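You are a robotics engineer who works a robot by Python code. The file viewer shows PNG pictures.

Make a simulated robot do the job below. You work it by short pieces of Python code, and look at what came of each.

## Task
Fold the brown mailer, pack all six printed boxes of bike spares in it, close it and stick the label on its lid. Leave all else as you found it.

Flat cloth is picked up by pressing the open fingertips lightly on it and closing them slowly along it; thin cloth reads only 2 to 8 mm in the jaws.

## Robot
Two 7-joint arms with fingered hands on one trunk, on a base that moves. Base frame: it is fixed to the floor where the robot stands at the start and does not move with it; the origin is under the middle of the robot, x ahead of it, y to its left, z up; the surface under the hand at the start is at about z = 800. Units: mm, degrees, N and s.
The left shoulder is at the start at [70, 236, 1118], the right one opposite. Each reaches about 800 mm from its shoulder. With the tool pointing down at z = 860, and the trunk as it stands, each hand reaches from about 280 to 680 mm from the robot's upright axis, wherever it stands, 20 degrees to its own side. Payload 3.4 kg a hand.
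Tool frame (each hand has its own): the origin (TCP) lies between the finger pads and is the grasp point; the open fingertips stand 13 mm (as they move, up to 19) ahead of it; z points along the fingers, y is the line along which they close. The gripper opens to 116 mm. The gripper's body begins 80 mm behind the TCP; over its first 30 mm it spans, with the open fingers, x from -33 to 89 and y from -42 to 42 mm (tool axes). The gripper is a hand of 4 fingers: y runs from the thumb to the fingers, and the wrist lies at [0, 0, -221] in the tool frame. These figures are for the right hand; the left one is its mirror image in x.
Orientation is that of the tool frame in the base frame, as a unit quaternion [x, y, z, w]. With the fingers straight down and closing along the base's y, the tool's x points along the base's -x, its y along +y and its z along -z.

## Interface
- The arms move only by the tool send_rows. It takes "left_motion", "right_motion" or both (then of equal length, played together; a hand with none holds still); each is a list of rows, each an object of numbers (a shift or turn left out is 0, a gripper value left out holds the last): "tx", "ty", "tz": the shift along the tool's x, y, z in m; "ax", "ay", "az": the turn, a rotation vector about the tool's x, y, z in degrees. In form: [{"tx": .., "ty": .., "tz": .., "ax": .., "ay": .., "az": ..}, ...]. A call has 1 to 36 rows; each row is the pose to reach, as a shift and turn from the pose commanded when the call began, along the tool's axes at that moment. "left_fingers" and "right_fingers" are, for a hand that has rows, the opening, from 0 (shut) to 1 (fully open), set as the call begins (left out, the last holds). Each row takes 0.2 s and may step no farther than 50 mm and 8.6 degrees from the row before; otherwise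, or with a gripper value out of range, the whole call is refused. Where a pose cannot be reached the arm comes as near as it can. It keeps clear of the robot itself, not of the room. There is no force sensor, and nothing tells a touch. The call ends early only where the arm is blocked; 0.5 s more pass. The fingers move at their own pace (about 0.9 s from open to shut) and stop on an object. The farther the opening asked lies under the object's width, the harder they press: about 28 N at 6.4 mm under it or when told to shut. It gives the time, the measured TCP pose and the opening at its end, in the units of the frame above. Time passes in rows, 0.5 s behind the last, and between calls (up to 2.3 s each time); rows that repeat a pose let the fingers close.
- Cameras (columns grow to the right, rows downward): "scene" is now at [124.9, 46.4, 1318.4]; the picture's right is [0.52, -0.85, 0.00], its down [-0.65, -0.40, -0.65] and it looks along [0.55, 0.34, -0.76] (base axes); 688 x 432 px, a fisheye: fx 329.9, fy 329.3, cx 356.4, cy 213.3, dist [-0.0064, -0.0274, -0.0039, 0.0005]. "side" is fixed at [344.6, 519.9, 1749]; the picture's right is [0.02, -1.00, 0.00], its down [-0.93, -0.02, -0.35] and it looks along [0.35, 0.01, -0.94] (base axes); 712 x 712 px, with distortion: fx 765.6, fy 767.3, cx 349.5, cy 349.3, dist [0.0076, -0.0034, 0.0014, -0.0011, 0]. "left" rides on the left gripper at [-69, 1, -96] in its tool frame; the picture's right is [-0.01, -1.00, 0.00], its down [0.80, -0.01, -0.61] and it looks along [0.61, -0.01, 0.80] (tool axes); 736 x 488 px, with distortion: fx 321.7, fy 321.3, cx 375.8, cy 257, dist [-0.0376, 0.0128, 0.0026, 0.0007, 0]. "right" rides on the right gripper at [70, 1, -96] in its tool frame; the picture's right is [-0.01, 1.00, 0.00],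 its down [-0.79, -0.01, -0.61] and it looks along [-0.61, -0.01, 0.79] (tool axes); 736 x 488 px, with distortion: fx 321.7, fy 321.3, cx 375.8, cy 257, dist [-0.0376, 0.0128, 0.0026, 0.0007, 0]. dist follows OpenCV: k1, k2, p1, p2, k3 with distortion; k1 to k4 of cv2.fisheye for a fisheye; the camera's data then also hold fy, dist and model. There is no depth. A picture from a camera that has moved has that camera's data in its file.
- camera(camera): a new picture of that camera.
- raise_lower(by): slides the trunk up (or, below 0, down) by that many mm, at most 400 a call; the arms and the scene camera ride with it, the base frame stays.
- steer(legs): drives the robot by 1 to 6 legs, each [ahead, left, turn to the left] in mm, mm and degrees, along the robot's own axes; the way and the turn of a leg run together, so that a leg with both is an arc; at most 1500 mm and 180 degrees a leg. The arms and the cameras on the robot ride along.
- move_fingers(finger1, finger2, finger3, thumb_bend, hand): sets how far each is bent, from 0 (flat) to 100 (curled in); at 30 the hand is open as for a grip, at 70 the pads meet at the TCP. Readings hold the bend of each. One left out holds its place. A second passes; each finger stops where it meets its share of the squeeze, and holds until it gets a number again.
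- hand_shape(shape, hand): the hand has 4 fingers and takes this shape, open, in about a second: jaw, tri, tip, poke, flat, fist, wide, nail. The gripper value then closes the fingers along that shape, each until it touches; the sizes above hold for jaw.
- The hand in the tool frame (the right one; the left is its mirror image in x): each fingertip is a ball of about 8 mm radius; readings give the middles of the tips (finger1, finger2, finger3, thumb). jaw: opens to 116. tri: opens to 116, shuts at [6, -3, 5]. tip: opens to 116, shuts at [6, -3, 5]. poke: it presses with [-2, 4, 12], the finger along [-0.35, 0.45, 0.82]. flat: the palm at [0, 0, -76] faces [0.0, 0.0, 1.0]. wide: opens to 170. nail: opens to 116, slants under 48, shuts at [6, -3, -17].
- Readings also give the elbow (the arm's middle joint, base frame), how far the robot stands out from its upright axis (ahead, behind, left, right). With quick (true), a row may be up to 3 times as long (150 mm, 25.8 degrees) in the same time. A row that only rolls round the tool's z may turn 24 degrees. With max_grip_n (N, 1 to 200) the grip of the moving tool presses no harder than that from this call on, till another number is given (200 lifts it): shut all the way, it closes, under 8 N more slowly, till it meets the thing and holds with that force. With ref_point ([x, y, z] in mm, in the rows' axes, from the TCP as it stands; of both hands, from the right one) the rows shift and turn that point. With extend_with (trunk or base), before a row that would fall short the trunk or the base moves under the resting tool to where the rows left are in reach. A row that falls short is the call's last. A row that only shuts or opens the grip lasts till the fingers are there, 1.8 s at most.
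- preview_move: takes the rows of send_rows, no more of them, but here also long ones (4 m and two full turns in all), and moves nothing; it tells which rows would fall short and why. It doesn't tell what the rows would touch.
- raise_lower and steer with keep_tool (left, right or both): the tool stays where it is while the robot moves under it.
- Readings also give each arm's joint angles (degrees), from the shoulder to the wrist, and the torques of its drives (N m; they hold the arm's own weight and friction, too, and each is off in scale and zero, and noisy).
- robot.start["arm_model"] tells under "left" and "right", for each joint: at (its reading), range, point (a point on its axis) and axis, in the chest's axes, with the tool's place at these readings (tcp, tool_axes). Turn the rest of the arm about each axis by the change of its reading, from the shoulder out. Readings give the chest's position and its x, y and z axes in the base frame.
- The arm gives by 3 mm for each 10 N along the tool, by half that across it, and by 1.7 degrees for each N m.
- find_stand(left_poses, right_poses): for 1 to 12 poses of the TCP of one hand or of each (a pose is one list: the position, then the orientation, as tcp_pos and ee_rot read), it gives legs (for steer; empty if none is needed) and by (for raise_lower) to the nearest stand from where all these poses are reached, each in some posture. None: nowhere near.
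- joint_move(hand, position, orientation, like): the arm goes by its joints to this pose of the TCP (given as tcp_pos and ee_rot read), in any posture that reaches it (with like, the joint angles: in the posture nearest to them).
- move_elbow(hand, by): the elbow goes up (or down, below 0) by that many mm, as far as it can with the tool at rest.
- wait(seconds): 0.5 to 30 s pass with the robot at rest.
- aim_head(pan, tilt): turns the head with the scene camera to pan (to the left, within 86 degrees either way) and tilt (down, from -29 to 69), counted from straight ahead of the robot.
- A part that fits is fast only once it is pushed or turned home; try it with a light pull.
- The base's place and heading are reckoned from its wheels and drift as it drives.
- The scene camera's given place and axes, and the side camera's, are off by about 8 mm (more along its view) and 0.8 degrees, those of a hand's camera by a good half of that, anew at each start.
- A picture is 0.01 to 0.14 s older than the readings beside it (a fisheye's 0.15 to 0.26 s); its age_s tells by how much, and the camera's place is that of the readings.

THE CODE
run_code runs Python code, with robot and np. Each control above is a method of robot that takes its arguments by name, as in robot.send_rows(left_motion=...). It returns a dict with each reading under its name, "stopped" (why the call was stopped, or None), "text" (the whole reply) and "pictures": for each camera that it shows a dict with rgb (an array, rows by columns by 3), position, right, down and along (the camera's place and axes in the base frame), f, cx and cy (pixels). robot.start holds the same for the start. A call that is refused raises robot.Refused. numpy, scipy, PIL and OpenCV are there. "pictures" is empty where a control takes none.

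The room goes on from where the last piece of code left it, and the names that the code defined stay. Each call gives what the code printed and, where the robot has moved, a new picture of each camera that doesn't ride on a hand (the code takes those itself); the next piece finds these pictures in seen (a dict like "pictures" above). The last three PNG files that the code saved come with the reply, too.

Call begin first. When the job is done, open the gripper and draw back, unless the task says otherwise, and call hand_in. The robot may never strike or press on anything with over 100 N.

Request:
begin()

```text
The code runs in /workdir/runs/start0.
time_s: 0.0
left_tcp_pos: [385.2, 402.3, 964.4]
left_ee_rot: [0.001, 1.0, 0.0, -0.001]
left_opening: 115.8
left_shape: jaw
left_bend: [30.0, 30.0, 30.0, 30.0]
left_fingertips: [[-18.8, 65.8, 5.1], [19.2, 64.9, 5.9], [19.2, -65.9, 5.4], [-19.8, -65.8, 5.2]]
left_joint angles: [-0.6, 95.5, 10.4, 115.1, 99.1, -96.4, 116.2]
left_joint torques: [7.12, 8.79, 6.66, -0.86, -0.15, -0.11, -0.05]
left_elbow: [101.1, 505.8, 1148.9]
right_tcp_pos: [473.9, 35.0, 1030.0]
right_ee_rot: [0.0, 1.0, 0.001, -0.001]
right_opening: 115.9
right_shape: jaw
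right_bend: [30.0, 30.0, 30.0, 30.0]
right_fingertips: [[18.8, 65.5, 4.6], [-19.5, 66.4, 4.7], [-19.5, -65.5, 4.7], [18.8, -65.5, 4.8]]
right_joint angles: [128.5, 0.3, -117.9, 71.7, -44.6, 81.3, 147.9]
right_joint torques: [11.39, 2.55, 4.55, -5.16, -0.01, 0.16, -0.11]
right_elbow: [293.7, -211.1, 1275.1]
trunk travel left (down, up): [-625.0, 315.0]
robot x, y, heading: [-3.5, 1.0, 0.1]
stands out: [523.0, 263.0, 575.0, 298.0]
chest position: [3.1, 1.5, 1118.5]
chest axes: [[1.0, 0.0, -0.0024], [0.0, 1.0, -0.0017], [0.0024, 0.0017, 1.0]]
head pan, tilt: [31.6, 49.4]
at 0 s; pictures: scene, side
```

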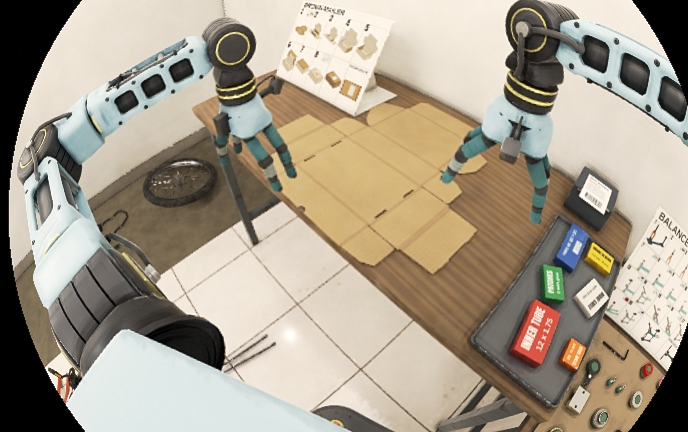

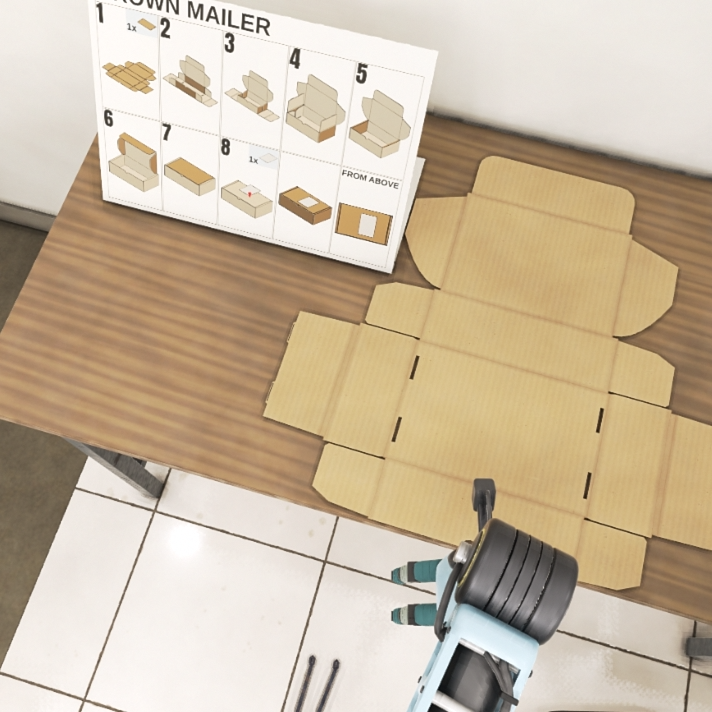

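```python
import numpy as np, cv2, json
from PIL import Image
st=robot.start
print(st.keys())
print({k:(v if k not in ('pictures',) else None) for k,v in st.items() if k not in ('text',)})
for k,p in st['pictures'].items():
    print(k,{a:b for a,b in p.items() if a!='rgb'})
def save(name,img,scale=1):
    im=Image.fromarray(np.ascontiguousarray(img))
    if scale!=1: im=im.resize((int(im.width*scale),int(im.height*scale)),Image.LANCZOS)
    im.save(name)
side=st['pictures']['side']['rgb']
save('card.png',side[0:290,80:450],3.5)
l=robot.camera(camera='left'); r=robot.camera(camera='right')
print(l.keys()); print({a:b for a,b in l['pictures']['left'].items() if a!='rgb'})
save('l.png',l['pictures']['left']['rgb'],1.5); save('r.png',r['pictures']['right']['rgb'],1.5)
```

```text
dict_keys(['stopped', 'text', 'time_s', 'left_tcp_pos', 'left_ee_rot', 'left_opening', 'left_shape', 'left_bend', 'left_fingertips', 'left_joint angles', 'left_joint torques', 'left_elbow', 'right_tcp_pos', 'right_ee_rot', 'right_opening', 'right_shape', 'right_bend', 'right_fingertips', 'right_joint angles', 'right_joint torques', 'right_elbow', 'trunk travel left (down, up)', 'robot x, y, heading', 'stands out', 'chest position', 'chest axes', 'head pan, tilt', 'pictures', 'arm_model'])
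{'stopped': None, 'time_s': 0.0, 'left_tcp_pos': [385.2, 402.3, 964.4], 'left_ee_rot': [0.001, 1.0, 0.0, -0.001], 'left_opening': 115.8, 'left_shape': 'jaw', 'left_bend': [30.0, 30.0, 30.0, 30.0], 'left_fingertips': [[-18.8, 65.8, 5.1], [19.2, 64.9, 5.9], [19.2, -65.9, 5.4], [-19.8, -65.8, 5.2]], 'left_joint angles': [-0.6, 95.5, 10.4, 115.1, 99.1, -96.4, 116.2], 'left_joint torques': [7.12, 8.79, 6.66, -0.86, -0.15, -0.11, -0.05], 'left_elbow': [101.1, 505.8, 1148.9], 'right_tcp_pos': [473.9, 35.0, 1030.0], 'right_ee_rot': [0.0, 1.0, 0.001, -0.001], 'right_opening': 115.9, 'right_shape': 'jaw', 'right_bend': [30.0, 30.0, 30.0, 30.0], 'right_fingertips': [[18.8, 65.5, 4.6], [-19.5, 66.4, 4.7], [-19.5, -65.5, 4.7], [18.8, -65.5, 4.8]], 'right_joint angles': [128.5, 0.3, -117.9, 71.7, -44.6, 81.3, 147.9], 'right_joint torques': [11.39, 2.55, 4.55, -5.16, -0.01, 0.16, -0.11], 'right_elbow': [293.7, -211.1, 1275.1], 'trunk travel left (down, up)': [-625.0, 315.0], 'robot x, y, heading': [-3.5, 1.0, 0.1], 'stands out': [523.0, 263.0, 575.0, 298.0], 'chest position': [3.1, 1.5, 1118.5], 'chest axes': [[1.0, 0.0, -0.0024], [0.0, 1.0, -0.0017], [0.0024, 0.0017, 1.0]], 'head pan, tilt': [31.6, 49.4], 'pictures': None, 'arm_model': {'left': {'at': [-0.6, 95.53, 10.41, 115.1, 99.13, -96.42, 116.17], 'range': [[-66.0, 170.0], [-23.0, 147.0], [-147.0, 147.0], [2.0, 144.0], [-164.0, 164.0], [-115.0, 115.0], [-172.0, 172.0]], 'point': [[67.4, 167.3, 0.5], [67.4, 234.2, 0.7], [67.4, 315.8, 8.7], [95.8, 505.9, 32.4], [194.4, 488.9, 48.1], [378.4, 398.5, 71.6], [378.6, 398.6, 16.6]], 'axis': [[0.0, -1.0, -0.0017], [1.0, 0.0, -0.0081], [-0.0008, -0.9952, -0.098], [0.1727, 0.0964, -0.9802], [-0.8916, 0.4382, -0.114], [-0.4406, -0.8977, -0.0041], [-0.0038, -0.0026, 1.0]], 'slides': [False, False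, False, False, False, False, False], 'tcp': [379.3, 399.1, -149.8], 'tool_axes': [[-1.0, -0.0004, -0.0038], [-0.0004, 1.0, 0.0026], [0.0038, 0.0026, -1.0]]}, 'right': {'at': [128.48, 0.31, -117.9, 71.7, -44.56, 81.31, 147.86], 'range': [[-66.0, 170.0], [-23.0, 147.0], [-147.0, 147.0], [2.0, 144.0], [-164.0, 164.0], [-115.0, 115.0], [-172.0, 172.0]], 'point': [[67.4, -171.1, 0.0], [67.4, -238.0, -0.2], [131.5, -238.5, 51.0], [289.5, -214.4, 160.2], [359.2, -141.2, 166.1], [467.8, 31.7, 135.8], [468.0, 31.8, 80.8]], 'axis': [[0.0, -1.0, -0.0017], [0.6241, 0.0013, -0.7814], [0.7813, -0.0064, 0.6241], [-0.5496, 0.4668, 0.6929], [0.5262, 0.8376, -0.147], [-0.8469, 0.5317, -0.0016], [0.0035, 0.0027, -1.0]], 'slides': [False, False, False, False, False, False, False], 'tcp': [468.6, 32.3, -85.6], 'tool_axes': [[-1.0, -0.0003, -0.0035], [-0.0004, 1.0, 0.0027], [0.0035, 0.0027, -1.0]]}}}
scene {'position': array([ 124.9,   46.4, 1318.4]), 'right': array([ 5.239e-01, -8.518e-01,  2.000e-04]), 'down': array([-0.6487, -0.3991, -0.6479]), 'along': array([ 0.552 ,  0.3393, -0.7617]), 'f': 329.9, 'cx': 356.4, 'cy': 213.3, 'fy': 329.3, 'dist': array([-0.0064, -0.0274, -0.0039,  0.0005]), 'model': 'fisheye', 'age_s': 0.212}
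right {'position': array([ 405.3,   36.8, 1126.1]), 'right': array([0.0094, 1.    , 0.    ]), 'down': array([ 0.7958, -0.0074,  0.6055]), 'along': array([ 0.6055, -0.0057, -0.7959]), 'f': 321.7, 'cx': 375.8, 'cy': 257.0, 'fy': 321.3, 'dist': array([-0.0376,  0.0128,  0.0026,  0.0007,  0.    ]), 'model': 'radial', 'age_s': 0.024}
left {'position': array([ 454. ,  403.4, 1062.5]), 'right': array([ 8.9e-03, -1.0e+00,  4.0e-04]), 'down': array([-0.7945, -0.0069,  0.6072]), 'along': array([-0.6072, -0.0057, -0.7945]), 'f': 321.7, 'cx': 375.8, 'cy': 257.0, 'fy': 321.3, 'dist': array([-0.0376,  0.0128,  0.0026,  0.0007,  0.    ]), 'model': 'radial', 'age_s': 0.048}
side {'position': array([ 344.6,  519.9, 1749. ]), 'right': array([ 0.0217, -0.9998,  0.    ]), 'down': array([-0.9349, -0.0203, -0.3543]), 'along': array([ 0.3542,  0.0077, -0.9351]), 'f': 765.6, 'cx': 349.5, 'cy': 349.3, 'fy': 767.3, 'dist': array([ 0.0076, -0.0034,  0.0014, -0.0011,  0.    ]), 'model': 'radial', 'age_s': 0.069}
dict_keys(['stopped', 'text', 'taken', 'pictures'])
{'position': array([ 454. ,  403.4, 1062.5]), 'right': array([ 8.9e-03, -1.0e+00,  4.0e-04]), 'down': array([-0.7945, -0.0069,  0.6072]), 'along': array([-0.6072, -0.0057, -0.7945]), 'f': 321.7, 'cx': 375.8, 'cy': 257.0, 'fy': 321.3, 'dist': array([-0.0376,  0.0128,  0.0026,  0.0007,  0.    ]), 'model': 'radial', 'age_s': 0.048}
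at 0 s; pictures: card.png, l.png, r.png
```

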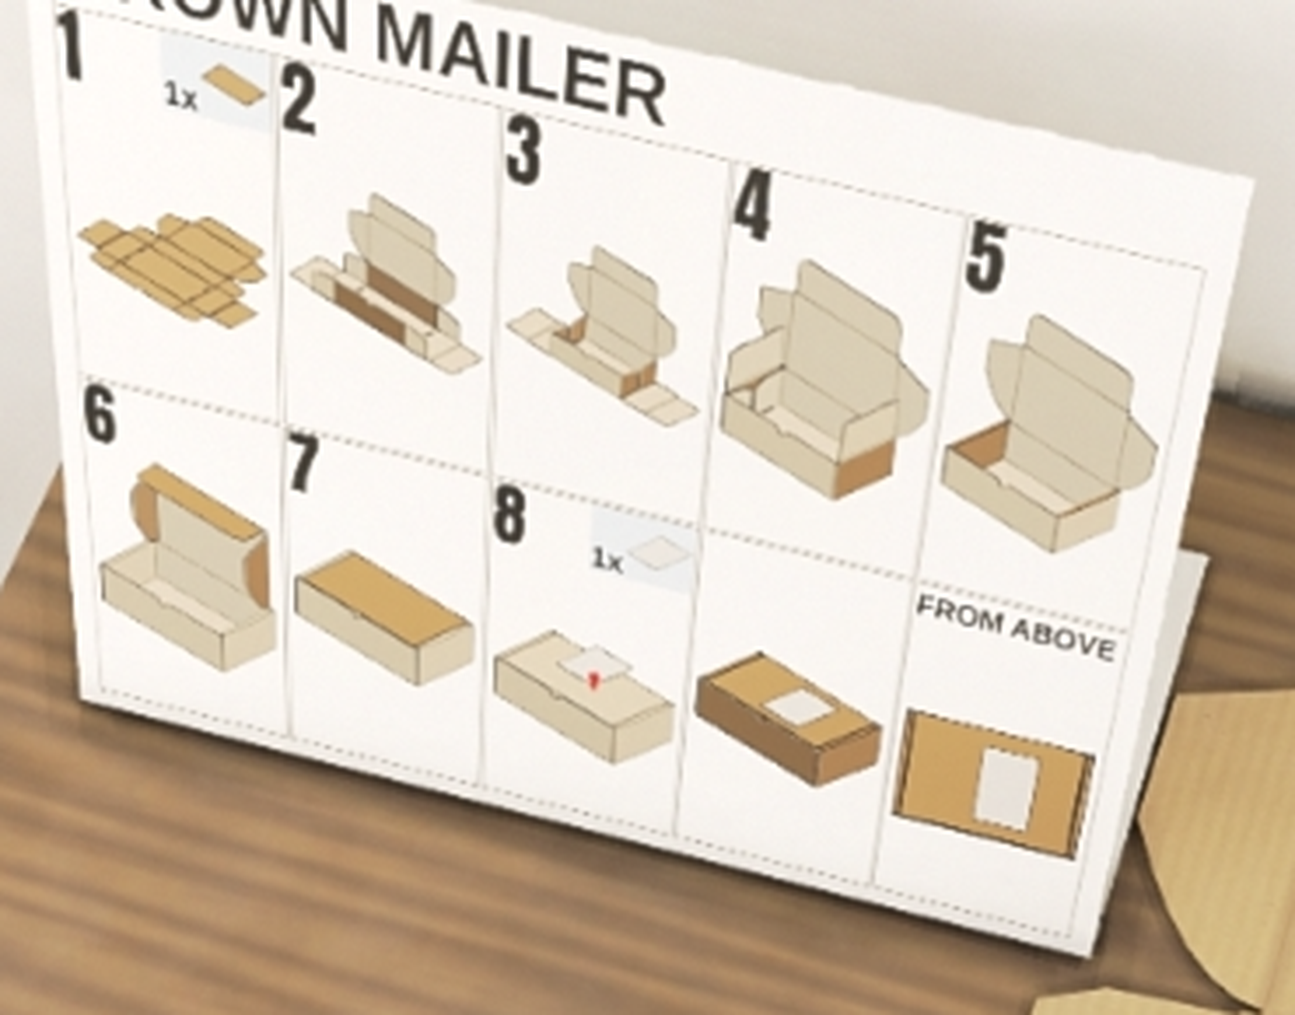

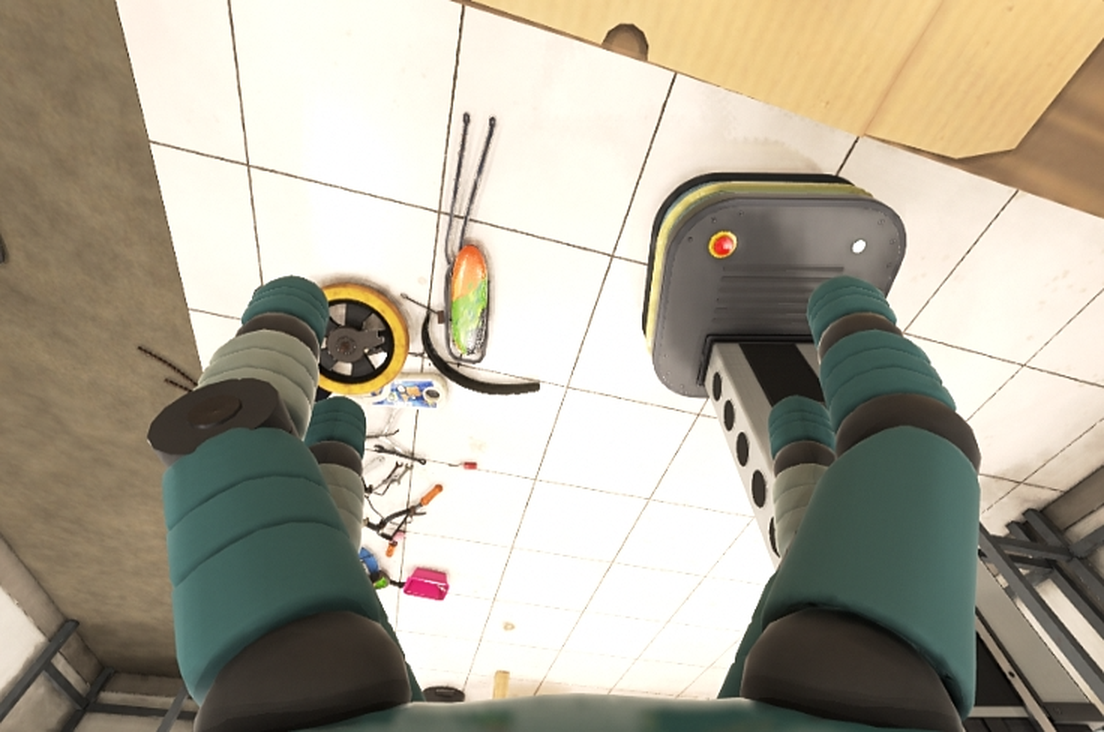

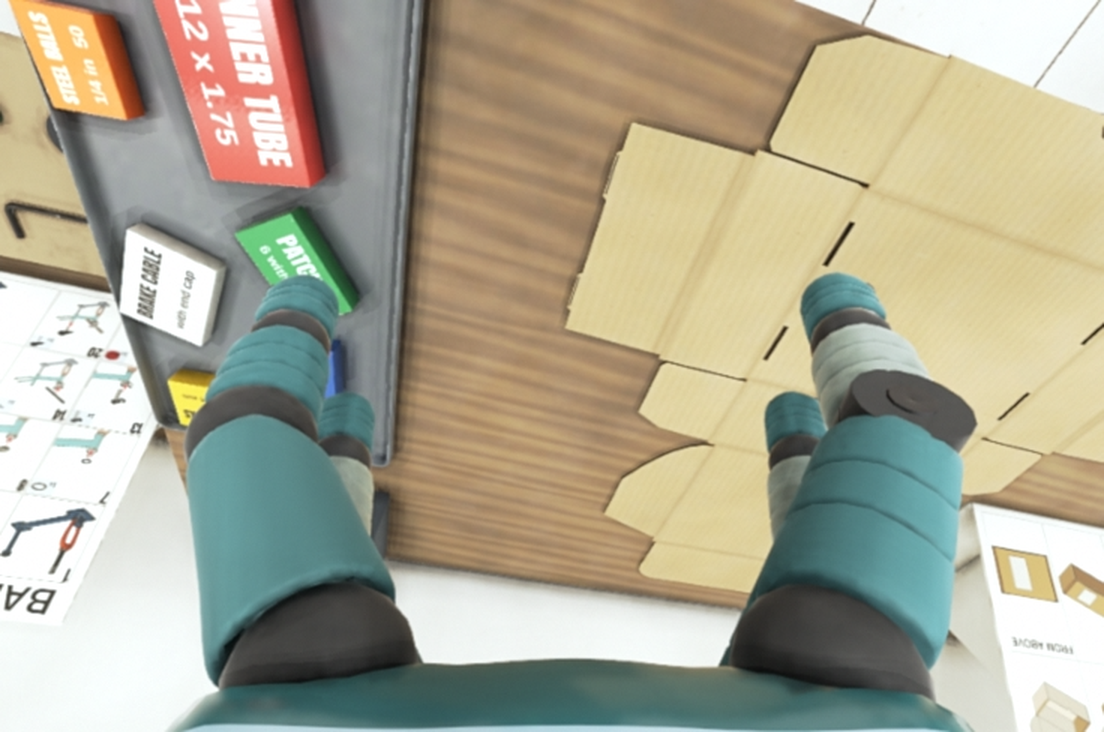

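```python
src='''
import numpy as np, cv2, time
from PIL import Image, ImageDraw
from scipy.spatial.transform import Rotation as Rot, Slerp
def save(name,img,scale=1):
    im=Image.fromarray(np.ascontiguousarray(img))
    if scale!=1: im=im.resize((int(im.width*scale),int(im.height*scale)),Image.LANCZOS)
    im.save(name)
def camR(p):
    R=np.array([p['right'],p['down'],p['along']],float)
    u,s,vt=np.linalg.svd(R); return u@vt
def proj(p,X):
    X=np.atleast_2d(np.asarray(X,float)); c=(X-p['position'])@camR(p).T
    d=p['dist']
    if p['model']=='fisheye':
        r=np.hypot(c[:,0],c[:,1])+1e-12; th=np.arctan2(r,c[:,2])
        td=th*(1+d[0]*th**2+d[1]*th**4+d[2]*th**6+d[3]*th**8)
        x=c[:,0]/r*td; y=c[:,1]/r*td
        bad=th>1.45
    else:
        z=np.maximum(c[:,2],1e-6); a=c[:,0]/z; b=c[:,1]/z; r2=a*a+b*b
        k=1+d[0]*r2+d[1]*r2*r2+d[4]*r2**3
        x=a*k+2*d[2]*a*b+d[3]*(r2+2*a*a); y=b*k+d[2]*(r2+2*b*b)+2*d[3]*a*b
        bad=(c[:,2]<1)|(r2>4)
    uv=np.stack([x*p['f']+p['cx'],y*p['fy']+p['cy']],1); uv[bad]=-1e4
    return uv
def ray(p,uv):
    uv=np.atleast_2d(np.asarray(uv,float)); d=p['dist']
    K=np.array([[p['f'],0,p['cx']],[0,p['fy'],p['cy']],[0,0,1.]])
    if p['model']=='fisheye':
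        x=(uv[:,0]-p['cx'])/p['f']; y=(uv[:,1]-p['cy'])/p['fy']; td=np.hypot(x,y)+1e-12; th=td.copy()
        for i in range(30): th=td/(1+d[0]*th**2+d[1]*th**4+d[2]*th**6+d[3]*th**8)
        c=np.stack([x/td*np.sin(th),y/td*np.sin(th),np.cos(th)],1)
    else:
        n=cv2.undistortPointsIter(uv.reshape(-1,1,2),K,np.array(d),None,None,(3,50,1e-9)).reshape(-1,2) if hasattr(cv2,'undistortPointsIter') else cv2.undistortPoints(uv.reshape(-1,1,2),K,np.array(d)).reshape(-1,2)
        c=np.c_[n,np.ones(len(n))]; c/=np.linalg.norm(c,axis=1)[:,None]
    return c@camR(p)
def onz(p,uv,z):
    d=ray(p,uv); t=(z-p['position'][2])/d[:,2]; return p['position']+d*t[:,None]
def tri(obs):
    A=np.zeros((3,3)); b=np.zeros(3); L=[]
    for p,uv in obs:
        d=ray(p,uv)[0]; M=np.eye(3)-np.outer(d,d); A+=M; b+=M@p['position']; L.append((M,p['position']))
    X=np.linalg.solve(A,b); return X,[round(float(np.linalg.norm(M@(X-o))),1) for M,o in L]
def ortho(p,z,xr,yr,res=1.0,grid=50,T=None):
    # picture up = +x, picture left = +y ; T: optional map from (x,y,z) to base
    xs=np.arange(xr[1],xr[0],-res); ys=np.arange(yr[1],yr[0],-res)
    Y,X=np.meshgrid(ys,xs); P=np.stack([X.ravel(),Y.ravel(),np.full(X.size,z,float)],1)
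    if T is not None: P=T(P)
    uv=proj(p,P).astype(np.float32).reshape(X.shape+(2,))
    im=cv2.remap(np.ascontiguousarray(p['rgb']),uv[...,0],uv[...,1],cv2.INTER_CUBIC)
    if grid:
        ov=im.copy()
        for x in np.arange(np.ceil(xr[0]/grid)*grid,xr[1],grid):
            r=int(round((xr[1]-x)/res)); cv2.line(ov,(0,r),(im.shape[1],r),(0,0,255),1); cv2.putText(im,str(int(x)),(2,r-2),0,0.4,(0,0,255),1); cv2.putText(ov,str(int(x)),(2,r-2),0,0.4,(0,0,255),1)
        for y in np.arange(np.ceil(yr[0]/grid)*grid,yr[1],grid):
            c=int(round((yr[1]-y)/res)); cv2.line(ov,(c,0),(c,im.shape[0]),(0,0,255),1); cv2.putText(im,str(int(y)),(c+2,12),0,0.4,(0,0,255),1); cv2.putText(ov,str(int(y)),(c+2,12),0,0.4,(0,0,255),1)
        im=cv2.addWeighted(im,0.75,ov,0.25,0)
    return im
'''
open('lib1.py','w').write(src); exec(src)
P0=st['pictures']
save('o1.png',ortho(P0['side'],800,(330,1050),(50,950),0.8))
save('o2.png',ortho(P0['scene'],800,(150,1050),(-450,950),1.1))
save('o3.png',ortho(P0['right'],800,(300,1000),(-300,700),0.9))
```

```text
at 0 s; pictures: o1.png, o2.png, o3.png
```

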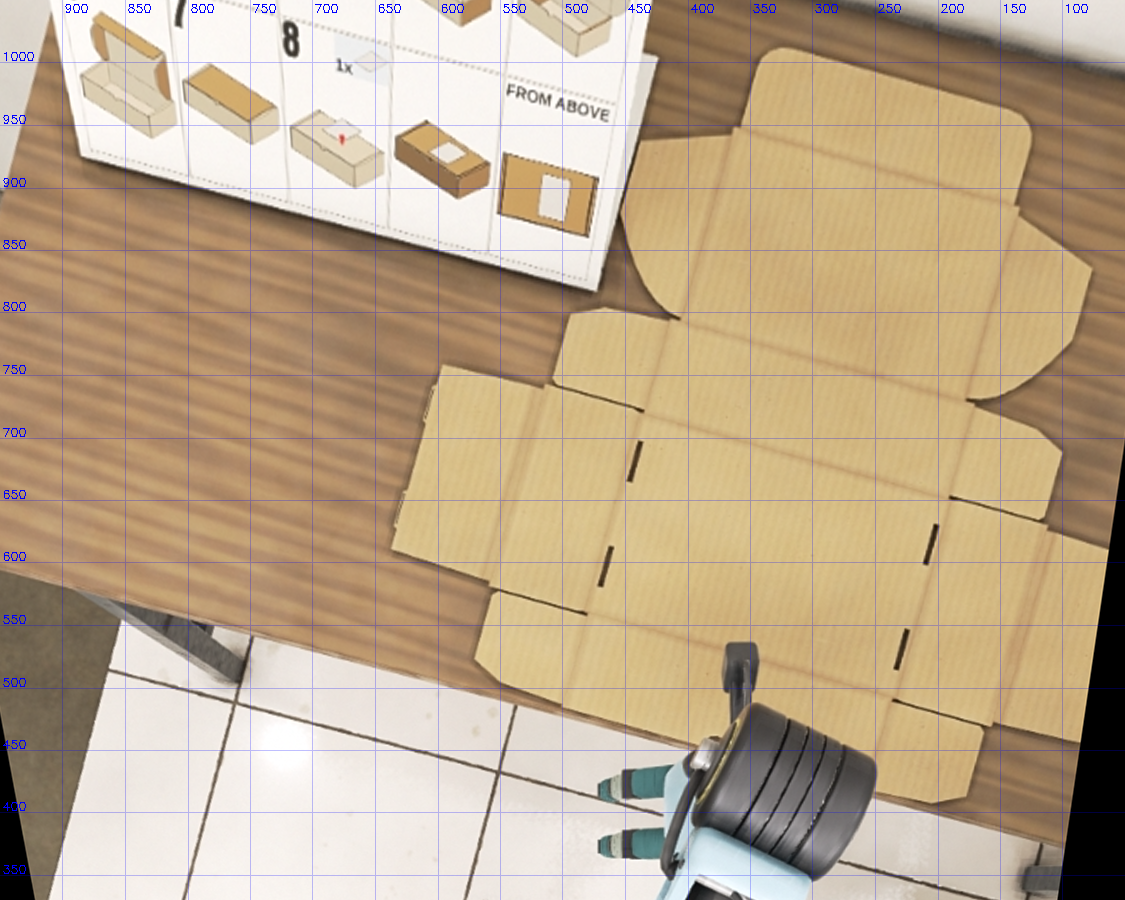

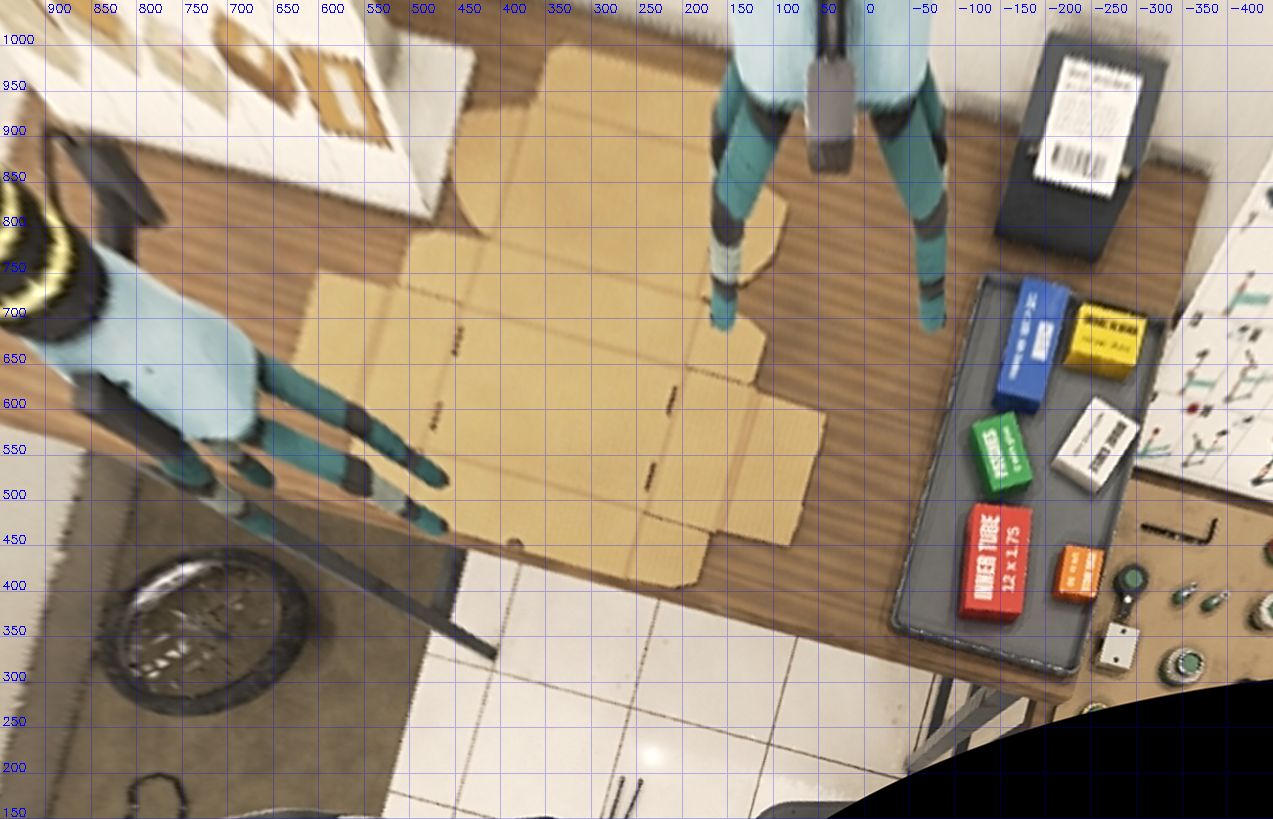

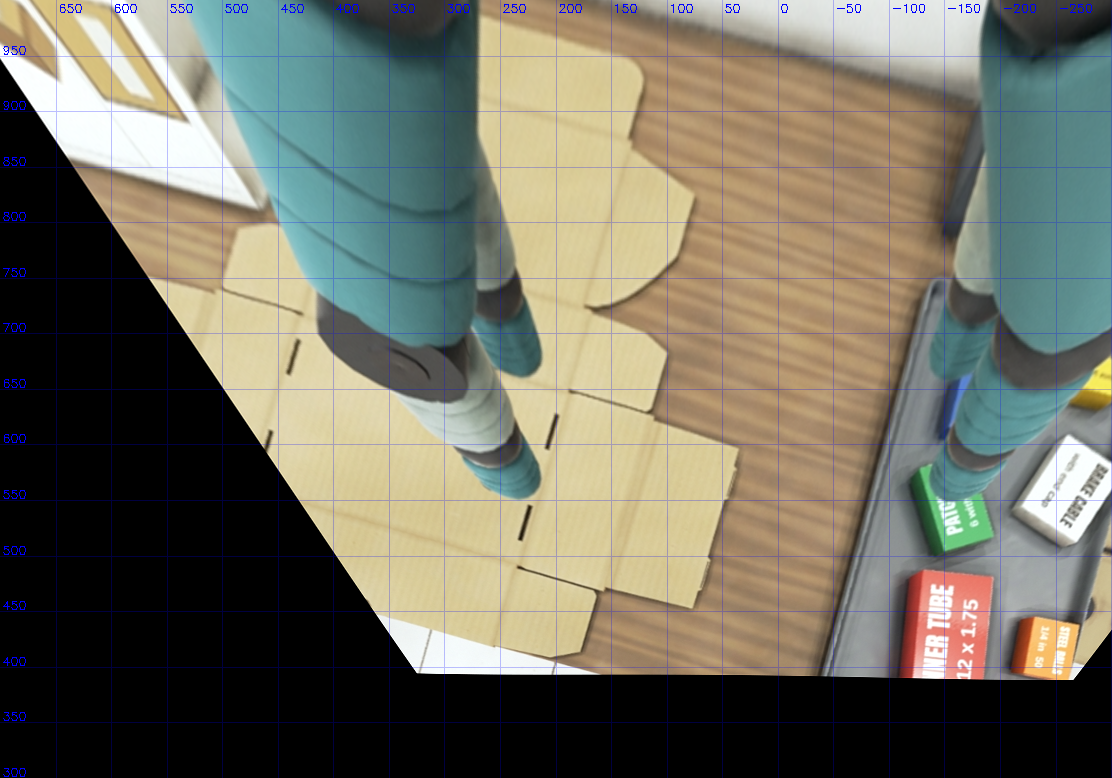

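```python
save('o1.png',ortho(P0['left'],0,(-900,900),(-600,1300),2.0,grid=100))
ims=[]
for pan,tilt in [(60,69),(0,69),(-40,50),(0,30)]:
    r=robot.aim_head(pan=pan,tilt=tilt)
    p=robot.camera(camera='scene')['pictures']['scene']; ims.append(p)
save('o2.png',np.vstack([np.hstack([ims[0]['rgb'],ims[1]['rgb']]),np.hstack([ims[2]['rgb'],ims[3]['rgb']])]),1.2)
save('o3.png',ortho(ims[0],0,(-500,1100),(-600,1300),2.0,grid=100))
print(r['text'])
```

```text
time_s: 6.0
left_tcp_pos: [385.1, 402.0, 964.6]
left_ee_rot: [0.001, 1.0, -0.001, -0.001]
left_opening: 115.8
left_shape: jaw
left_bend: [30.0, 30.0, 30.0, 30.0]
left_fingertips: [[-18.8, 65.8, 5.1], [19.2, 64.9, 5.9], [19.2, -65.9, 5.4], [-19.8, -65.8, 5.2]]
left_joint angles: [-0.7, 95.6, 10.4, 115.1, 99.3, -96.4, 116.2]
left_joint torques: [7.25, 8.98, 6.61, -0.7, -0.16, -0.09, -0.05]
left_elbow: [101.1, 505.8, 1148.9]
right_tcp_pos: [474.0, 35.4, 1029.9]
right_ee_rot: [0.0, 1.0, 0.0, -0.001]
right_opening: 115.9
right_shape: jaw
right_bend: [30.0, 30.0, 30.0, 30.0]
right_fingertips: [[18.8, 65.5, 4.6], [-19.5, 66.4, 4.7], [-19.5, -65.5, 4.7], [18.8, -65.5, 4.8]]
right_joint angles: [128.4, 0.2, -117.9, 71.5, -44.5, 81.4, 147.8]
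right_joint torques: [11.32, 2.65, 4.55, -5.0, 0.0, 0.16, -0.11]
right_elbow: [293.2, -211.8, 1279.9]
trunk travel left (down, up): [-625.0, 315.0]
robot x, y, heading: [-3.5, 1.0, 0.1]
stands out: [523.0, 263.0, 575.0, 298.0]
chest position: [3.2, 1.5, 1118.5]
chest axes: [[1.0, 0.0, -0.0024], [0.0, 1.0, -0.0017], [0.0024, 0.0017, 1.0]]
head pan, tilt: [-0.1, 30.1]
at 6 s; pictures: scene, side, o1.png, o2.png, o3.png
```

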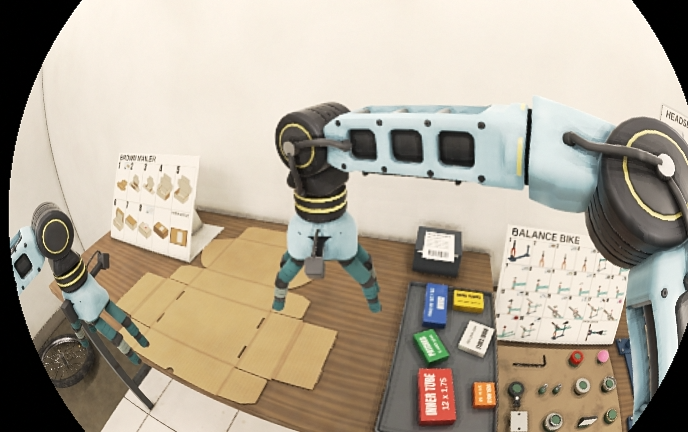

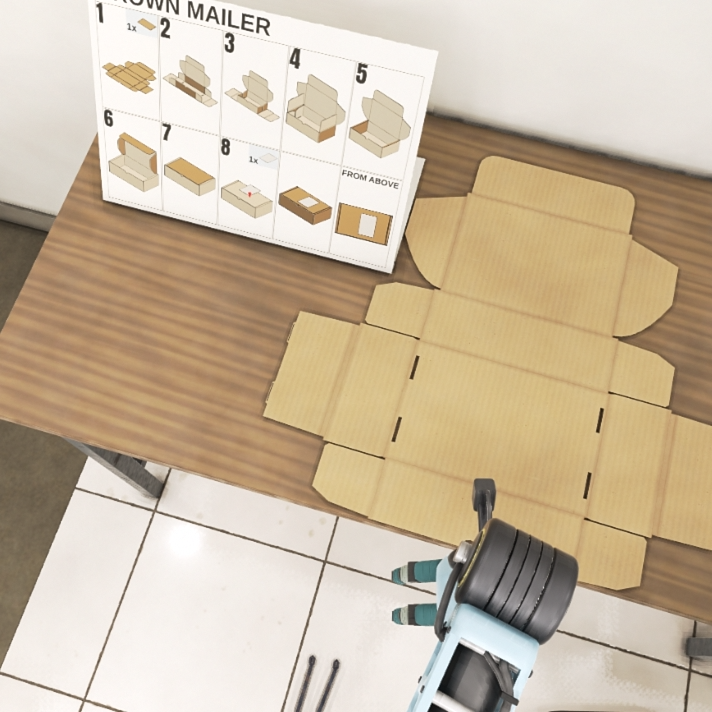

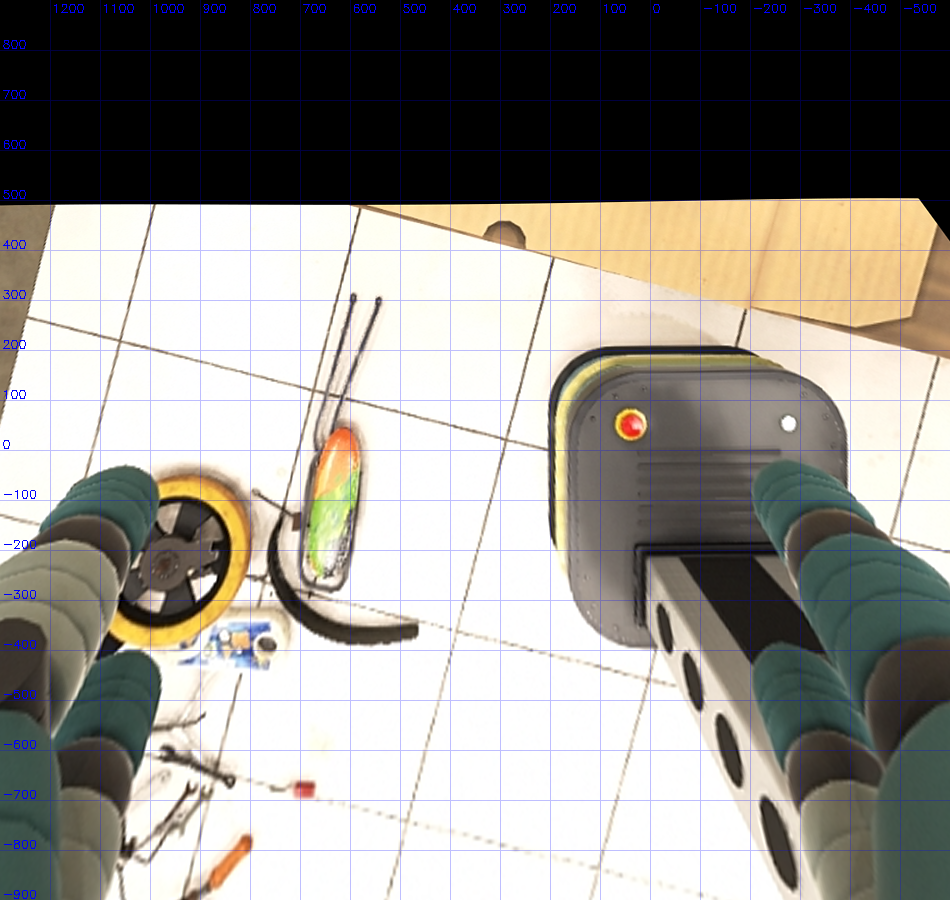

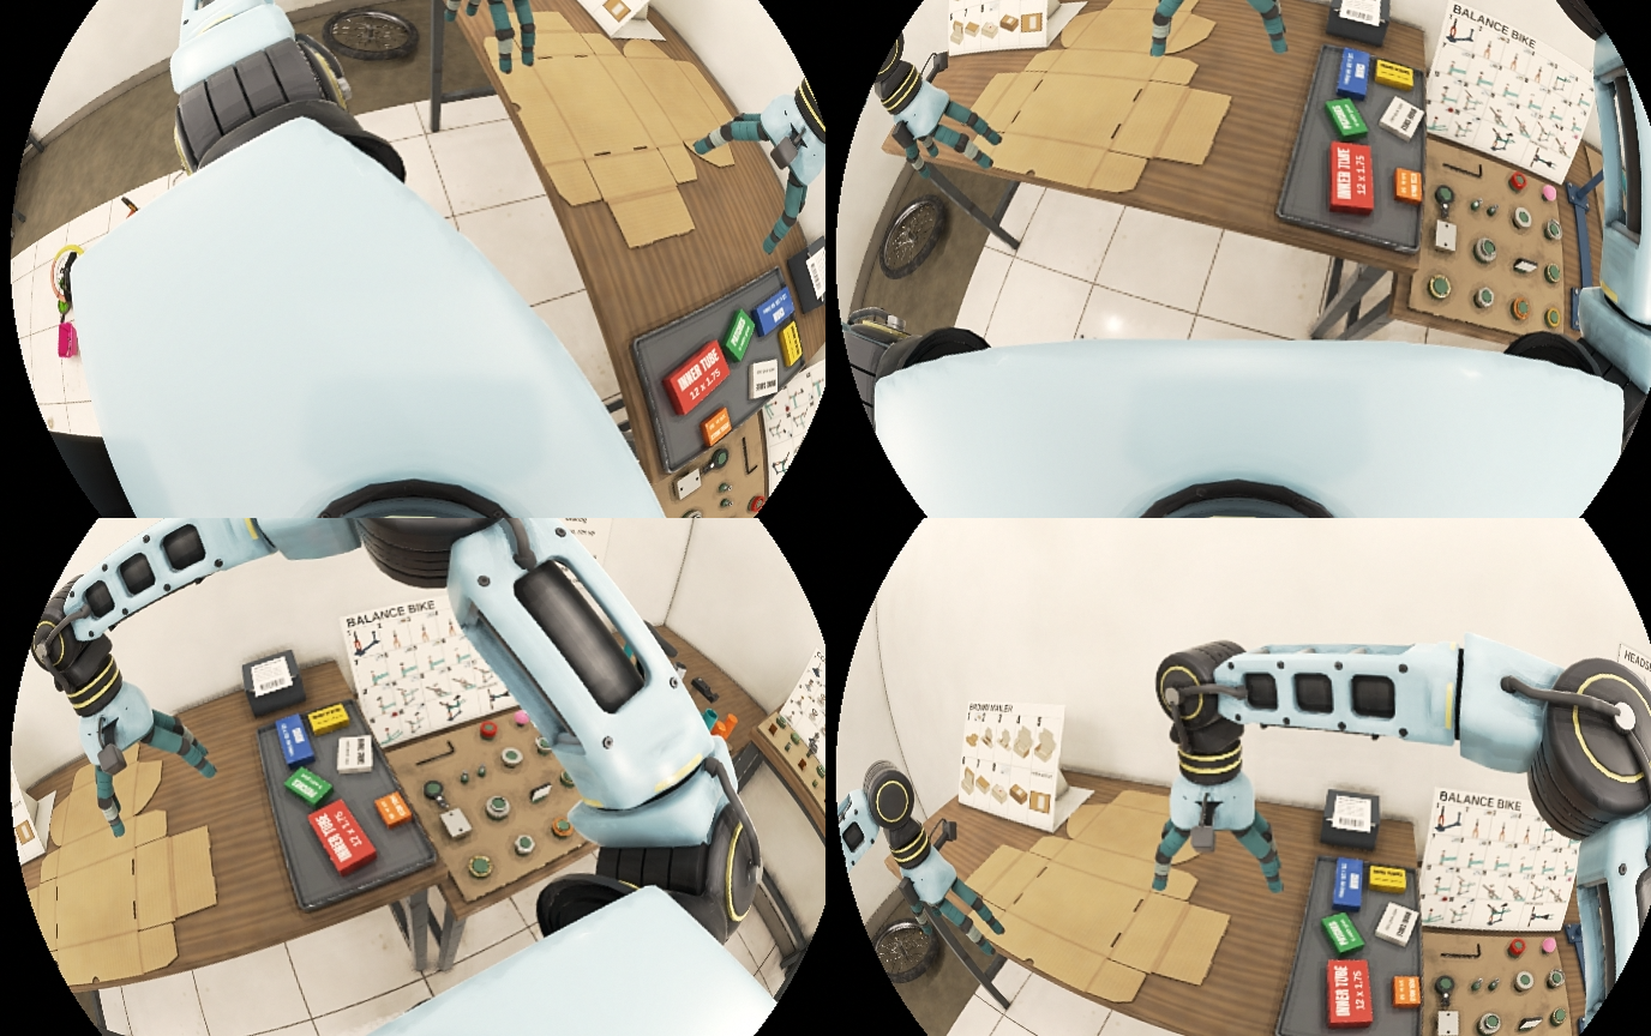

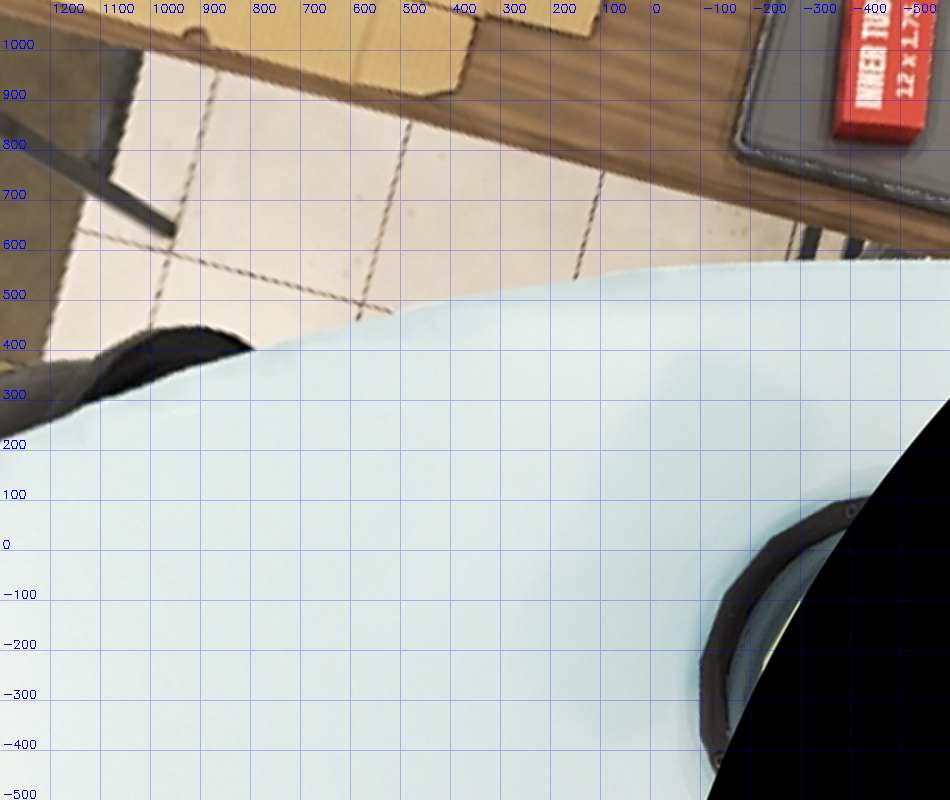

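```python
r=robot.steer(legs=[[123,289,0],[0,0,-15.4]])
r=robot.aim_head(pan=15,tilt=52)
print(r['text'])
```

```text
time_s: 10.4
left_tcp_pos: [600.1, 572.3, 966.1]
left_ee_rot: [0.132, 0.991, -0.001, 0.0]
left_opening: 115.8
left_shape: jaw
left_bend: [30.0, 30.0, 30.0, 30.0]
left_fingertips: [[-18.8, 65.8, 5.1], [19.2, 64.9, 5.9], [19.2, -65.9, 5.4], [-19.8, -65.8, 5.2]]
left_joint angles: [-0.7, 95.6, 10.4, 115.1, 99.3, -96.4, 116.2]
left_joint torques: [7.18, 8.85, 6.73, -0.71, -0.17, -0.1, -0.05]
left_elbow: [353.0, 751.1, 1150.2]
right_tcp_pos: [590.9, 195.6, 1029.4]
right_ee_rot: [0.132, 0.991, -0.001, -0.001]
right_opening: 115.9
right_shape: jaw
right_bend: [30.0, 30.0, 30.0, 30.0]
right_fingertips: [[18.8, 65.5, 4.6], [-19.5, 66.4, 4.7], [-19.5, -65.5, 4.7], [18.8, -65.5, 4.8]]
right_joint angles: [128.4, 0.1, -117.9, 71.5, -44.5, 81.4, 147.8]
right_joint torques: [11.27, 2.58, 4.54, -5.07, 0.01, 0.17, -0.11]
right_elbow: [351.2, 6.3, 1277.5]
trunk travel left (down, up): [-625.0, 315.0]
robot x, y, heading: [122.9, 283.9, -15.2]
stands out: [523.0, 263.0, 575.0, 298.0]
chest position: [127.2, 285.5, 1118.5]
chest axes: [[0.9651, -0.2619, -0.0024], [0.2619, 0.9651, -0.0017], [0.0027, 0.001, 1.0]]
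head pan, tilt: [15.1, 52.0]
at 10 s; pictures: scene, side
```

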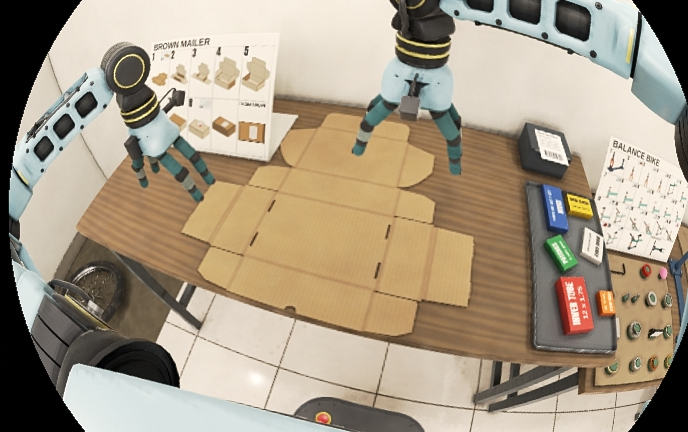

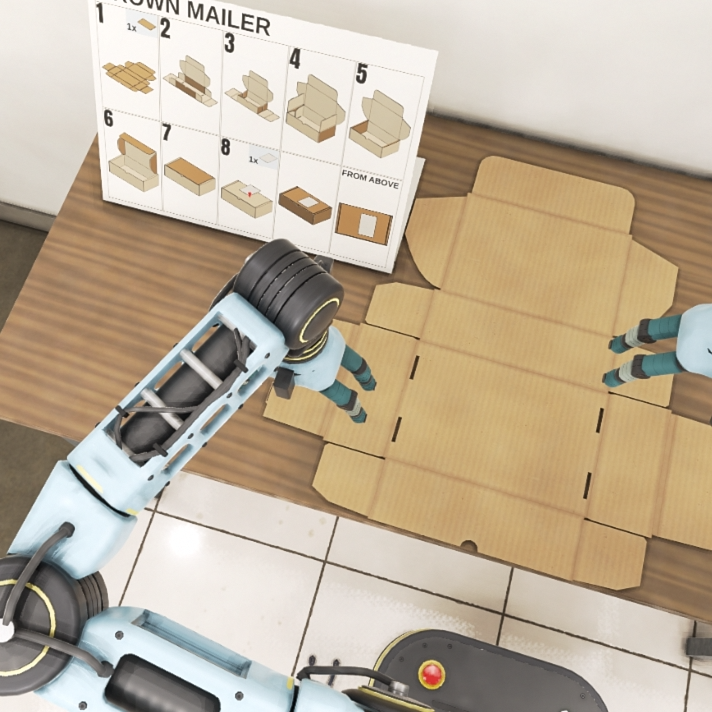

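```python
src='''
WO=np.array([605.,336.,800.]); WR=Rot.from_euler('z',-15.5,degrees=True).as_matrix()
def w2b(P): return np.asarray(P,float)@WR.T+WO
def b2w(P): return (np.asarray(P,float)-WO)@WR
def Rx(a): return Rot.from_euler('x',a,degrees=True).as_matrix()
def Ry(a): return Rot.from_euler('y',a,degrees=True).as_matrix()
def Rz(a): return Rot.from_euler('z',a,degrees=True).as_matrix()
RD=np.diag([-1.,1.,-1.])
def unit(v): v=np.asarray(v,float); return v/np.linalg.norm(v)
def Rzy(z,y):
    z=unit(z); y=np.asarray(y,float); y=unit(y-z*(y@z)); return np.stack([np.cross(y,z),y,z],1)
def Rzx(z,x):
    z=unit(z); x=np.asarray(x,float); x=unit(x-z*(x@z)); return np.stack([x,np.cross(z,x),z],1)
def picW(p):
    q=dict(p); q['position']=b2w(p['position'])
    for k in ('right','down','along'): q[k]=np.asarray(p[k])@WR
    return q
def meas(h,r=None):
    r=r or S['r']; return b2w(r[h+'_tcp_pos']), WR.T@Rot.from_quat(r[h+'_ee_rot']).as_matrix()
def upd(r):
    if 'left_tcp_pos' in r: S['r']=r
    if r.get('stopped'): print('STOPPED:',r['stopped'])
    return r
def sync(*hs):
    for h in hs or ('left','right'): S['cmd'][h]=meas(h)
def cmd(h): return S['cmd'][h][0].copy(),S['cmd'][h][1].copy()
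def rang(A,B): return np.degrees(Rot.from_matrix(A.T@B).magnitude())
def lerp(a,b,t):
    rv=Rot.from_matrix(a[1].T@b[1]).as_rotvec()
    return (np.asarray(a[0],float)*(1-t)+np.asarray(b[0],float)*t, a[1]@Rot.from_rotvec(rv*t).as_matrix())
def rowof(c,p):
    t=c[1].T@(np.asarray(p[0],float)-c[0])/1000; a=Rot.from_matrix(c[1].T@p[1]).as_rotvec(degrees=True)
    return dict(tx=float(t[0]),ty=float(t[1]),tz=float(t[2]),ax=float(a[0]),ay=float(a[1]),az=float(a[2]))
def aslist(x):
    if x is None: return None
    return [x] if isinstance(x,tuple) else list(x)
def plan(L,R,step,astep):
    W={h:aslist(x) for h,x in (('left',L),('right',R)) if x is not None}
    n=max(len(v) for v in W.values())
    cur={h:cmd(h) for h in W}; out={h:[] for h in W}
    for i in range(n):
        tg={}
        for h in W:
            p=W[h][min(i,len(W[h])-1)]
            tg[h]=(np.asarray(p[0],float), cur[h][1] if p[1] is None else p[1])
        k=max(1,max(int(np.ceil(max(np.linalg.norm(tg[h][0]-cur[h][0])/step,rang(tg[h][1],cur[h][1])/astep)-1e-6)) for h in W))
        for j in range(1,k+1):
            for h in W: out[h].append(lerp(cur[h],tg[h],j/k))
        cur=tg
    return out
def mv(L=None,R=None,step=25,astep=7,lf=None,rf=None,hold=0,quiet=False,**kw):
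    out=plan(L,R,step,astep)
    for h in out: out[h]+= [out[h][-1]]*hold
    n=len(next(iter(out.values()))); ok=True
    for s in range(0,n,36):
        a=dict(kw)
        for h in out: a[h+'_motion']=[rowof(S['cmd'][h],p) for p in out[h][s:s+36]]
        if s==0:
            if lf is not None: a['left_fingers']=float(lf)
            if rf is not None: a['right_fingers']=float(rf)
        r=upd(robot.send_rows(**a))
        for h in out: S['cmd'][h]=out[h][min(s+36,n)-1]
        if r.get('stopped'):
            ok=False; print(r['text'][:400]); sync(*out.keys()); break
    if not quiet:
        for h in out: rep(h)
    return ok
def rep(h):
    p,R=meas(h); c=S['cmd'][h]; r=S['r']
    print(h,'pos',np.round(p,1),'err',np.round(p-c[0],1),'rot err',np.round(Rot.from_matrix(R@c[1].T).as_rotvec(degrees=True),1),'open',r[h+'_opening'],'bend',r[h+'_bend'],'q',np.round(r[h+'_joint angles']).astype(int).tolist())
def prev(L=None,R=None,step=25,astep=7):
    a={}
    W={h:aslist(x) for h,x in (('left',L),('right',R)) if x is not None}
    for h in W: a[h+'_motion']=[rowof(S['cmd'][h],p) for p in W[h]]
    r=robot.preview_move(**a); print(r['text']); return r
def jmove(h,p,R,like=None):
    a=dict(hand=h,position=[float(x) for x in w2b(p)],orientation=[float(x) for x in Rot.from_matrix(WR@R).as_quat()])
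    if like is not None: a['like']=[float(x) for x in like]
    r=upd(robot.joint_move(**a)); S['cmd'][h]=(np.asarray(p,float),R)
    if r.get('stopped'): sync(h)
    rep(h); return r
def cam(n): return picW(robot.camera(camera=n)['pictures'][n])
def tips(h):
    p,R=meas(h); return np.array(S['r'][h+'_fingertips'])@R.T+p
def fing(h,f1=None,f2=None,f3=None,th=None):
    a={k:float(v) for k,v in dict(finger1=f1,finger2=f2,finger3=f3,thumb_bend=th).items() if v is not None}
    return upd(robot.move_fingers(hand=h,**a))
def shape(h,s): return upd(robot.hand_shape(shape=s,hand=h))
np.set_printoptions(suppress=True,precision=2,linewidth=160)
'''
open('lib2.py','w').write(src); exec(src)
S={'r':r,'cmd':{}}
sync(); rep('left'); rep('right')
print(b2w(r['chest position']))
for h in ('left','right'): print(h,meas(h)[1])
p=cam('side'); save('o1.png',ortho(p,0,(-220,460),(-330,330),0.6))
p=cam('right'); save('r.png',p['rgb'],1.5)
```

```text
left pos [-67.9 226.4 166.1] err [0. 0. 0.] rot err [0. 0. 0.] open 115.8 bend [30.0, 30.0, 30.0, 30.0] q [-1, 96, 10, 115, 99, -96, 116]
right pos [  23.9 -139.1  229.4] err [0. 0. 0.] rot err [0. 0. 0.] open 115.9 bend [30.0, 30.0, 30.0, 30.0] q [128, 0, -118, 72, -44, 81, 148]
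[-446.93 -176.35  318.5 ]
left [[-1.   -0.01  0.  ]
 [-0.01  1.   -0.  ]
 [-0.   -0.   -1.  ]]
right [[-1.   -0.01 -0.  ]
 [-0.01  1.   -0.  ]
 [ 0.   -0.   -1.  ]]
at 10 s; pictures: o1.png, r.png
```

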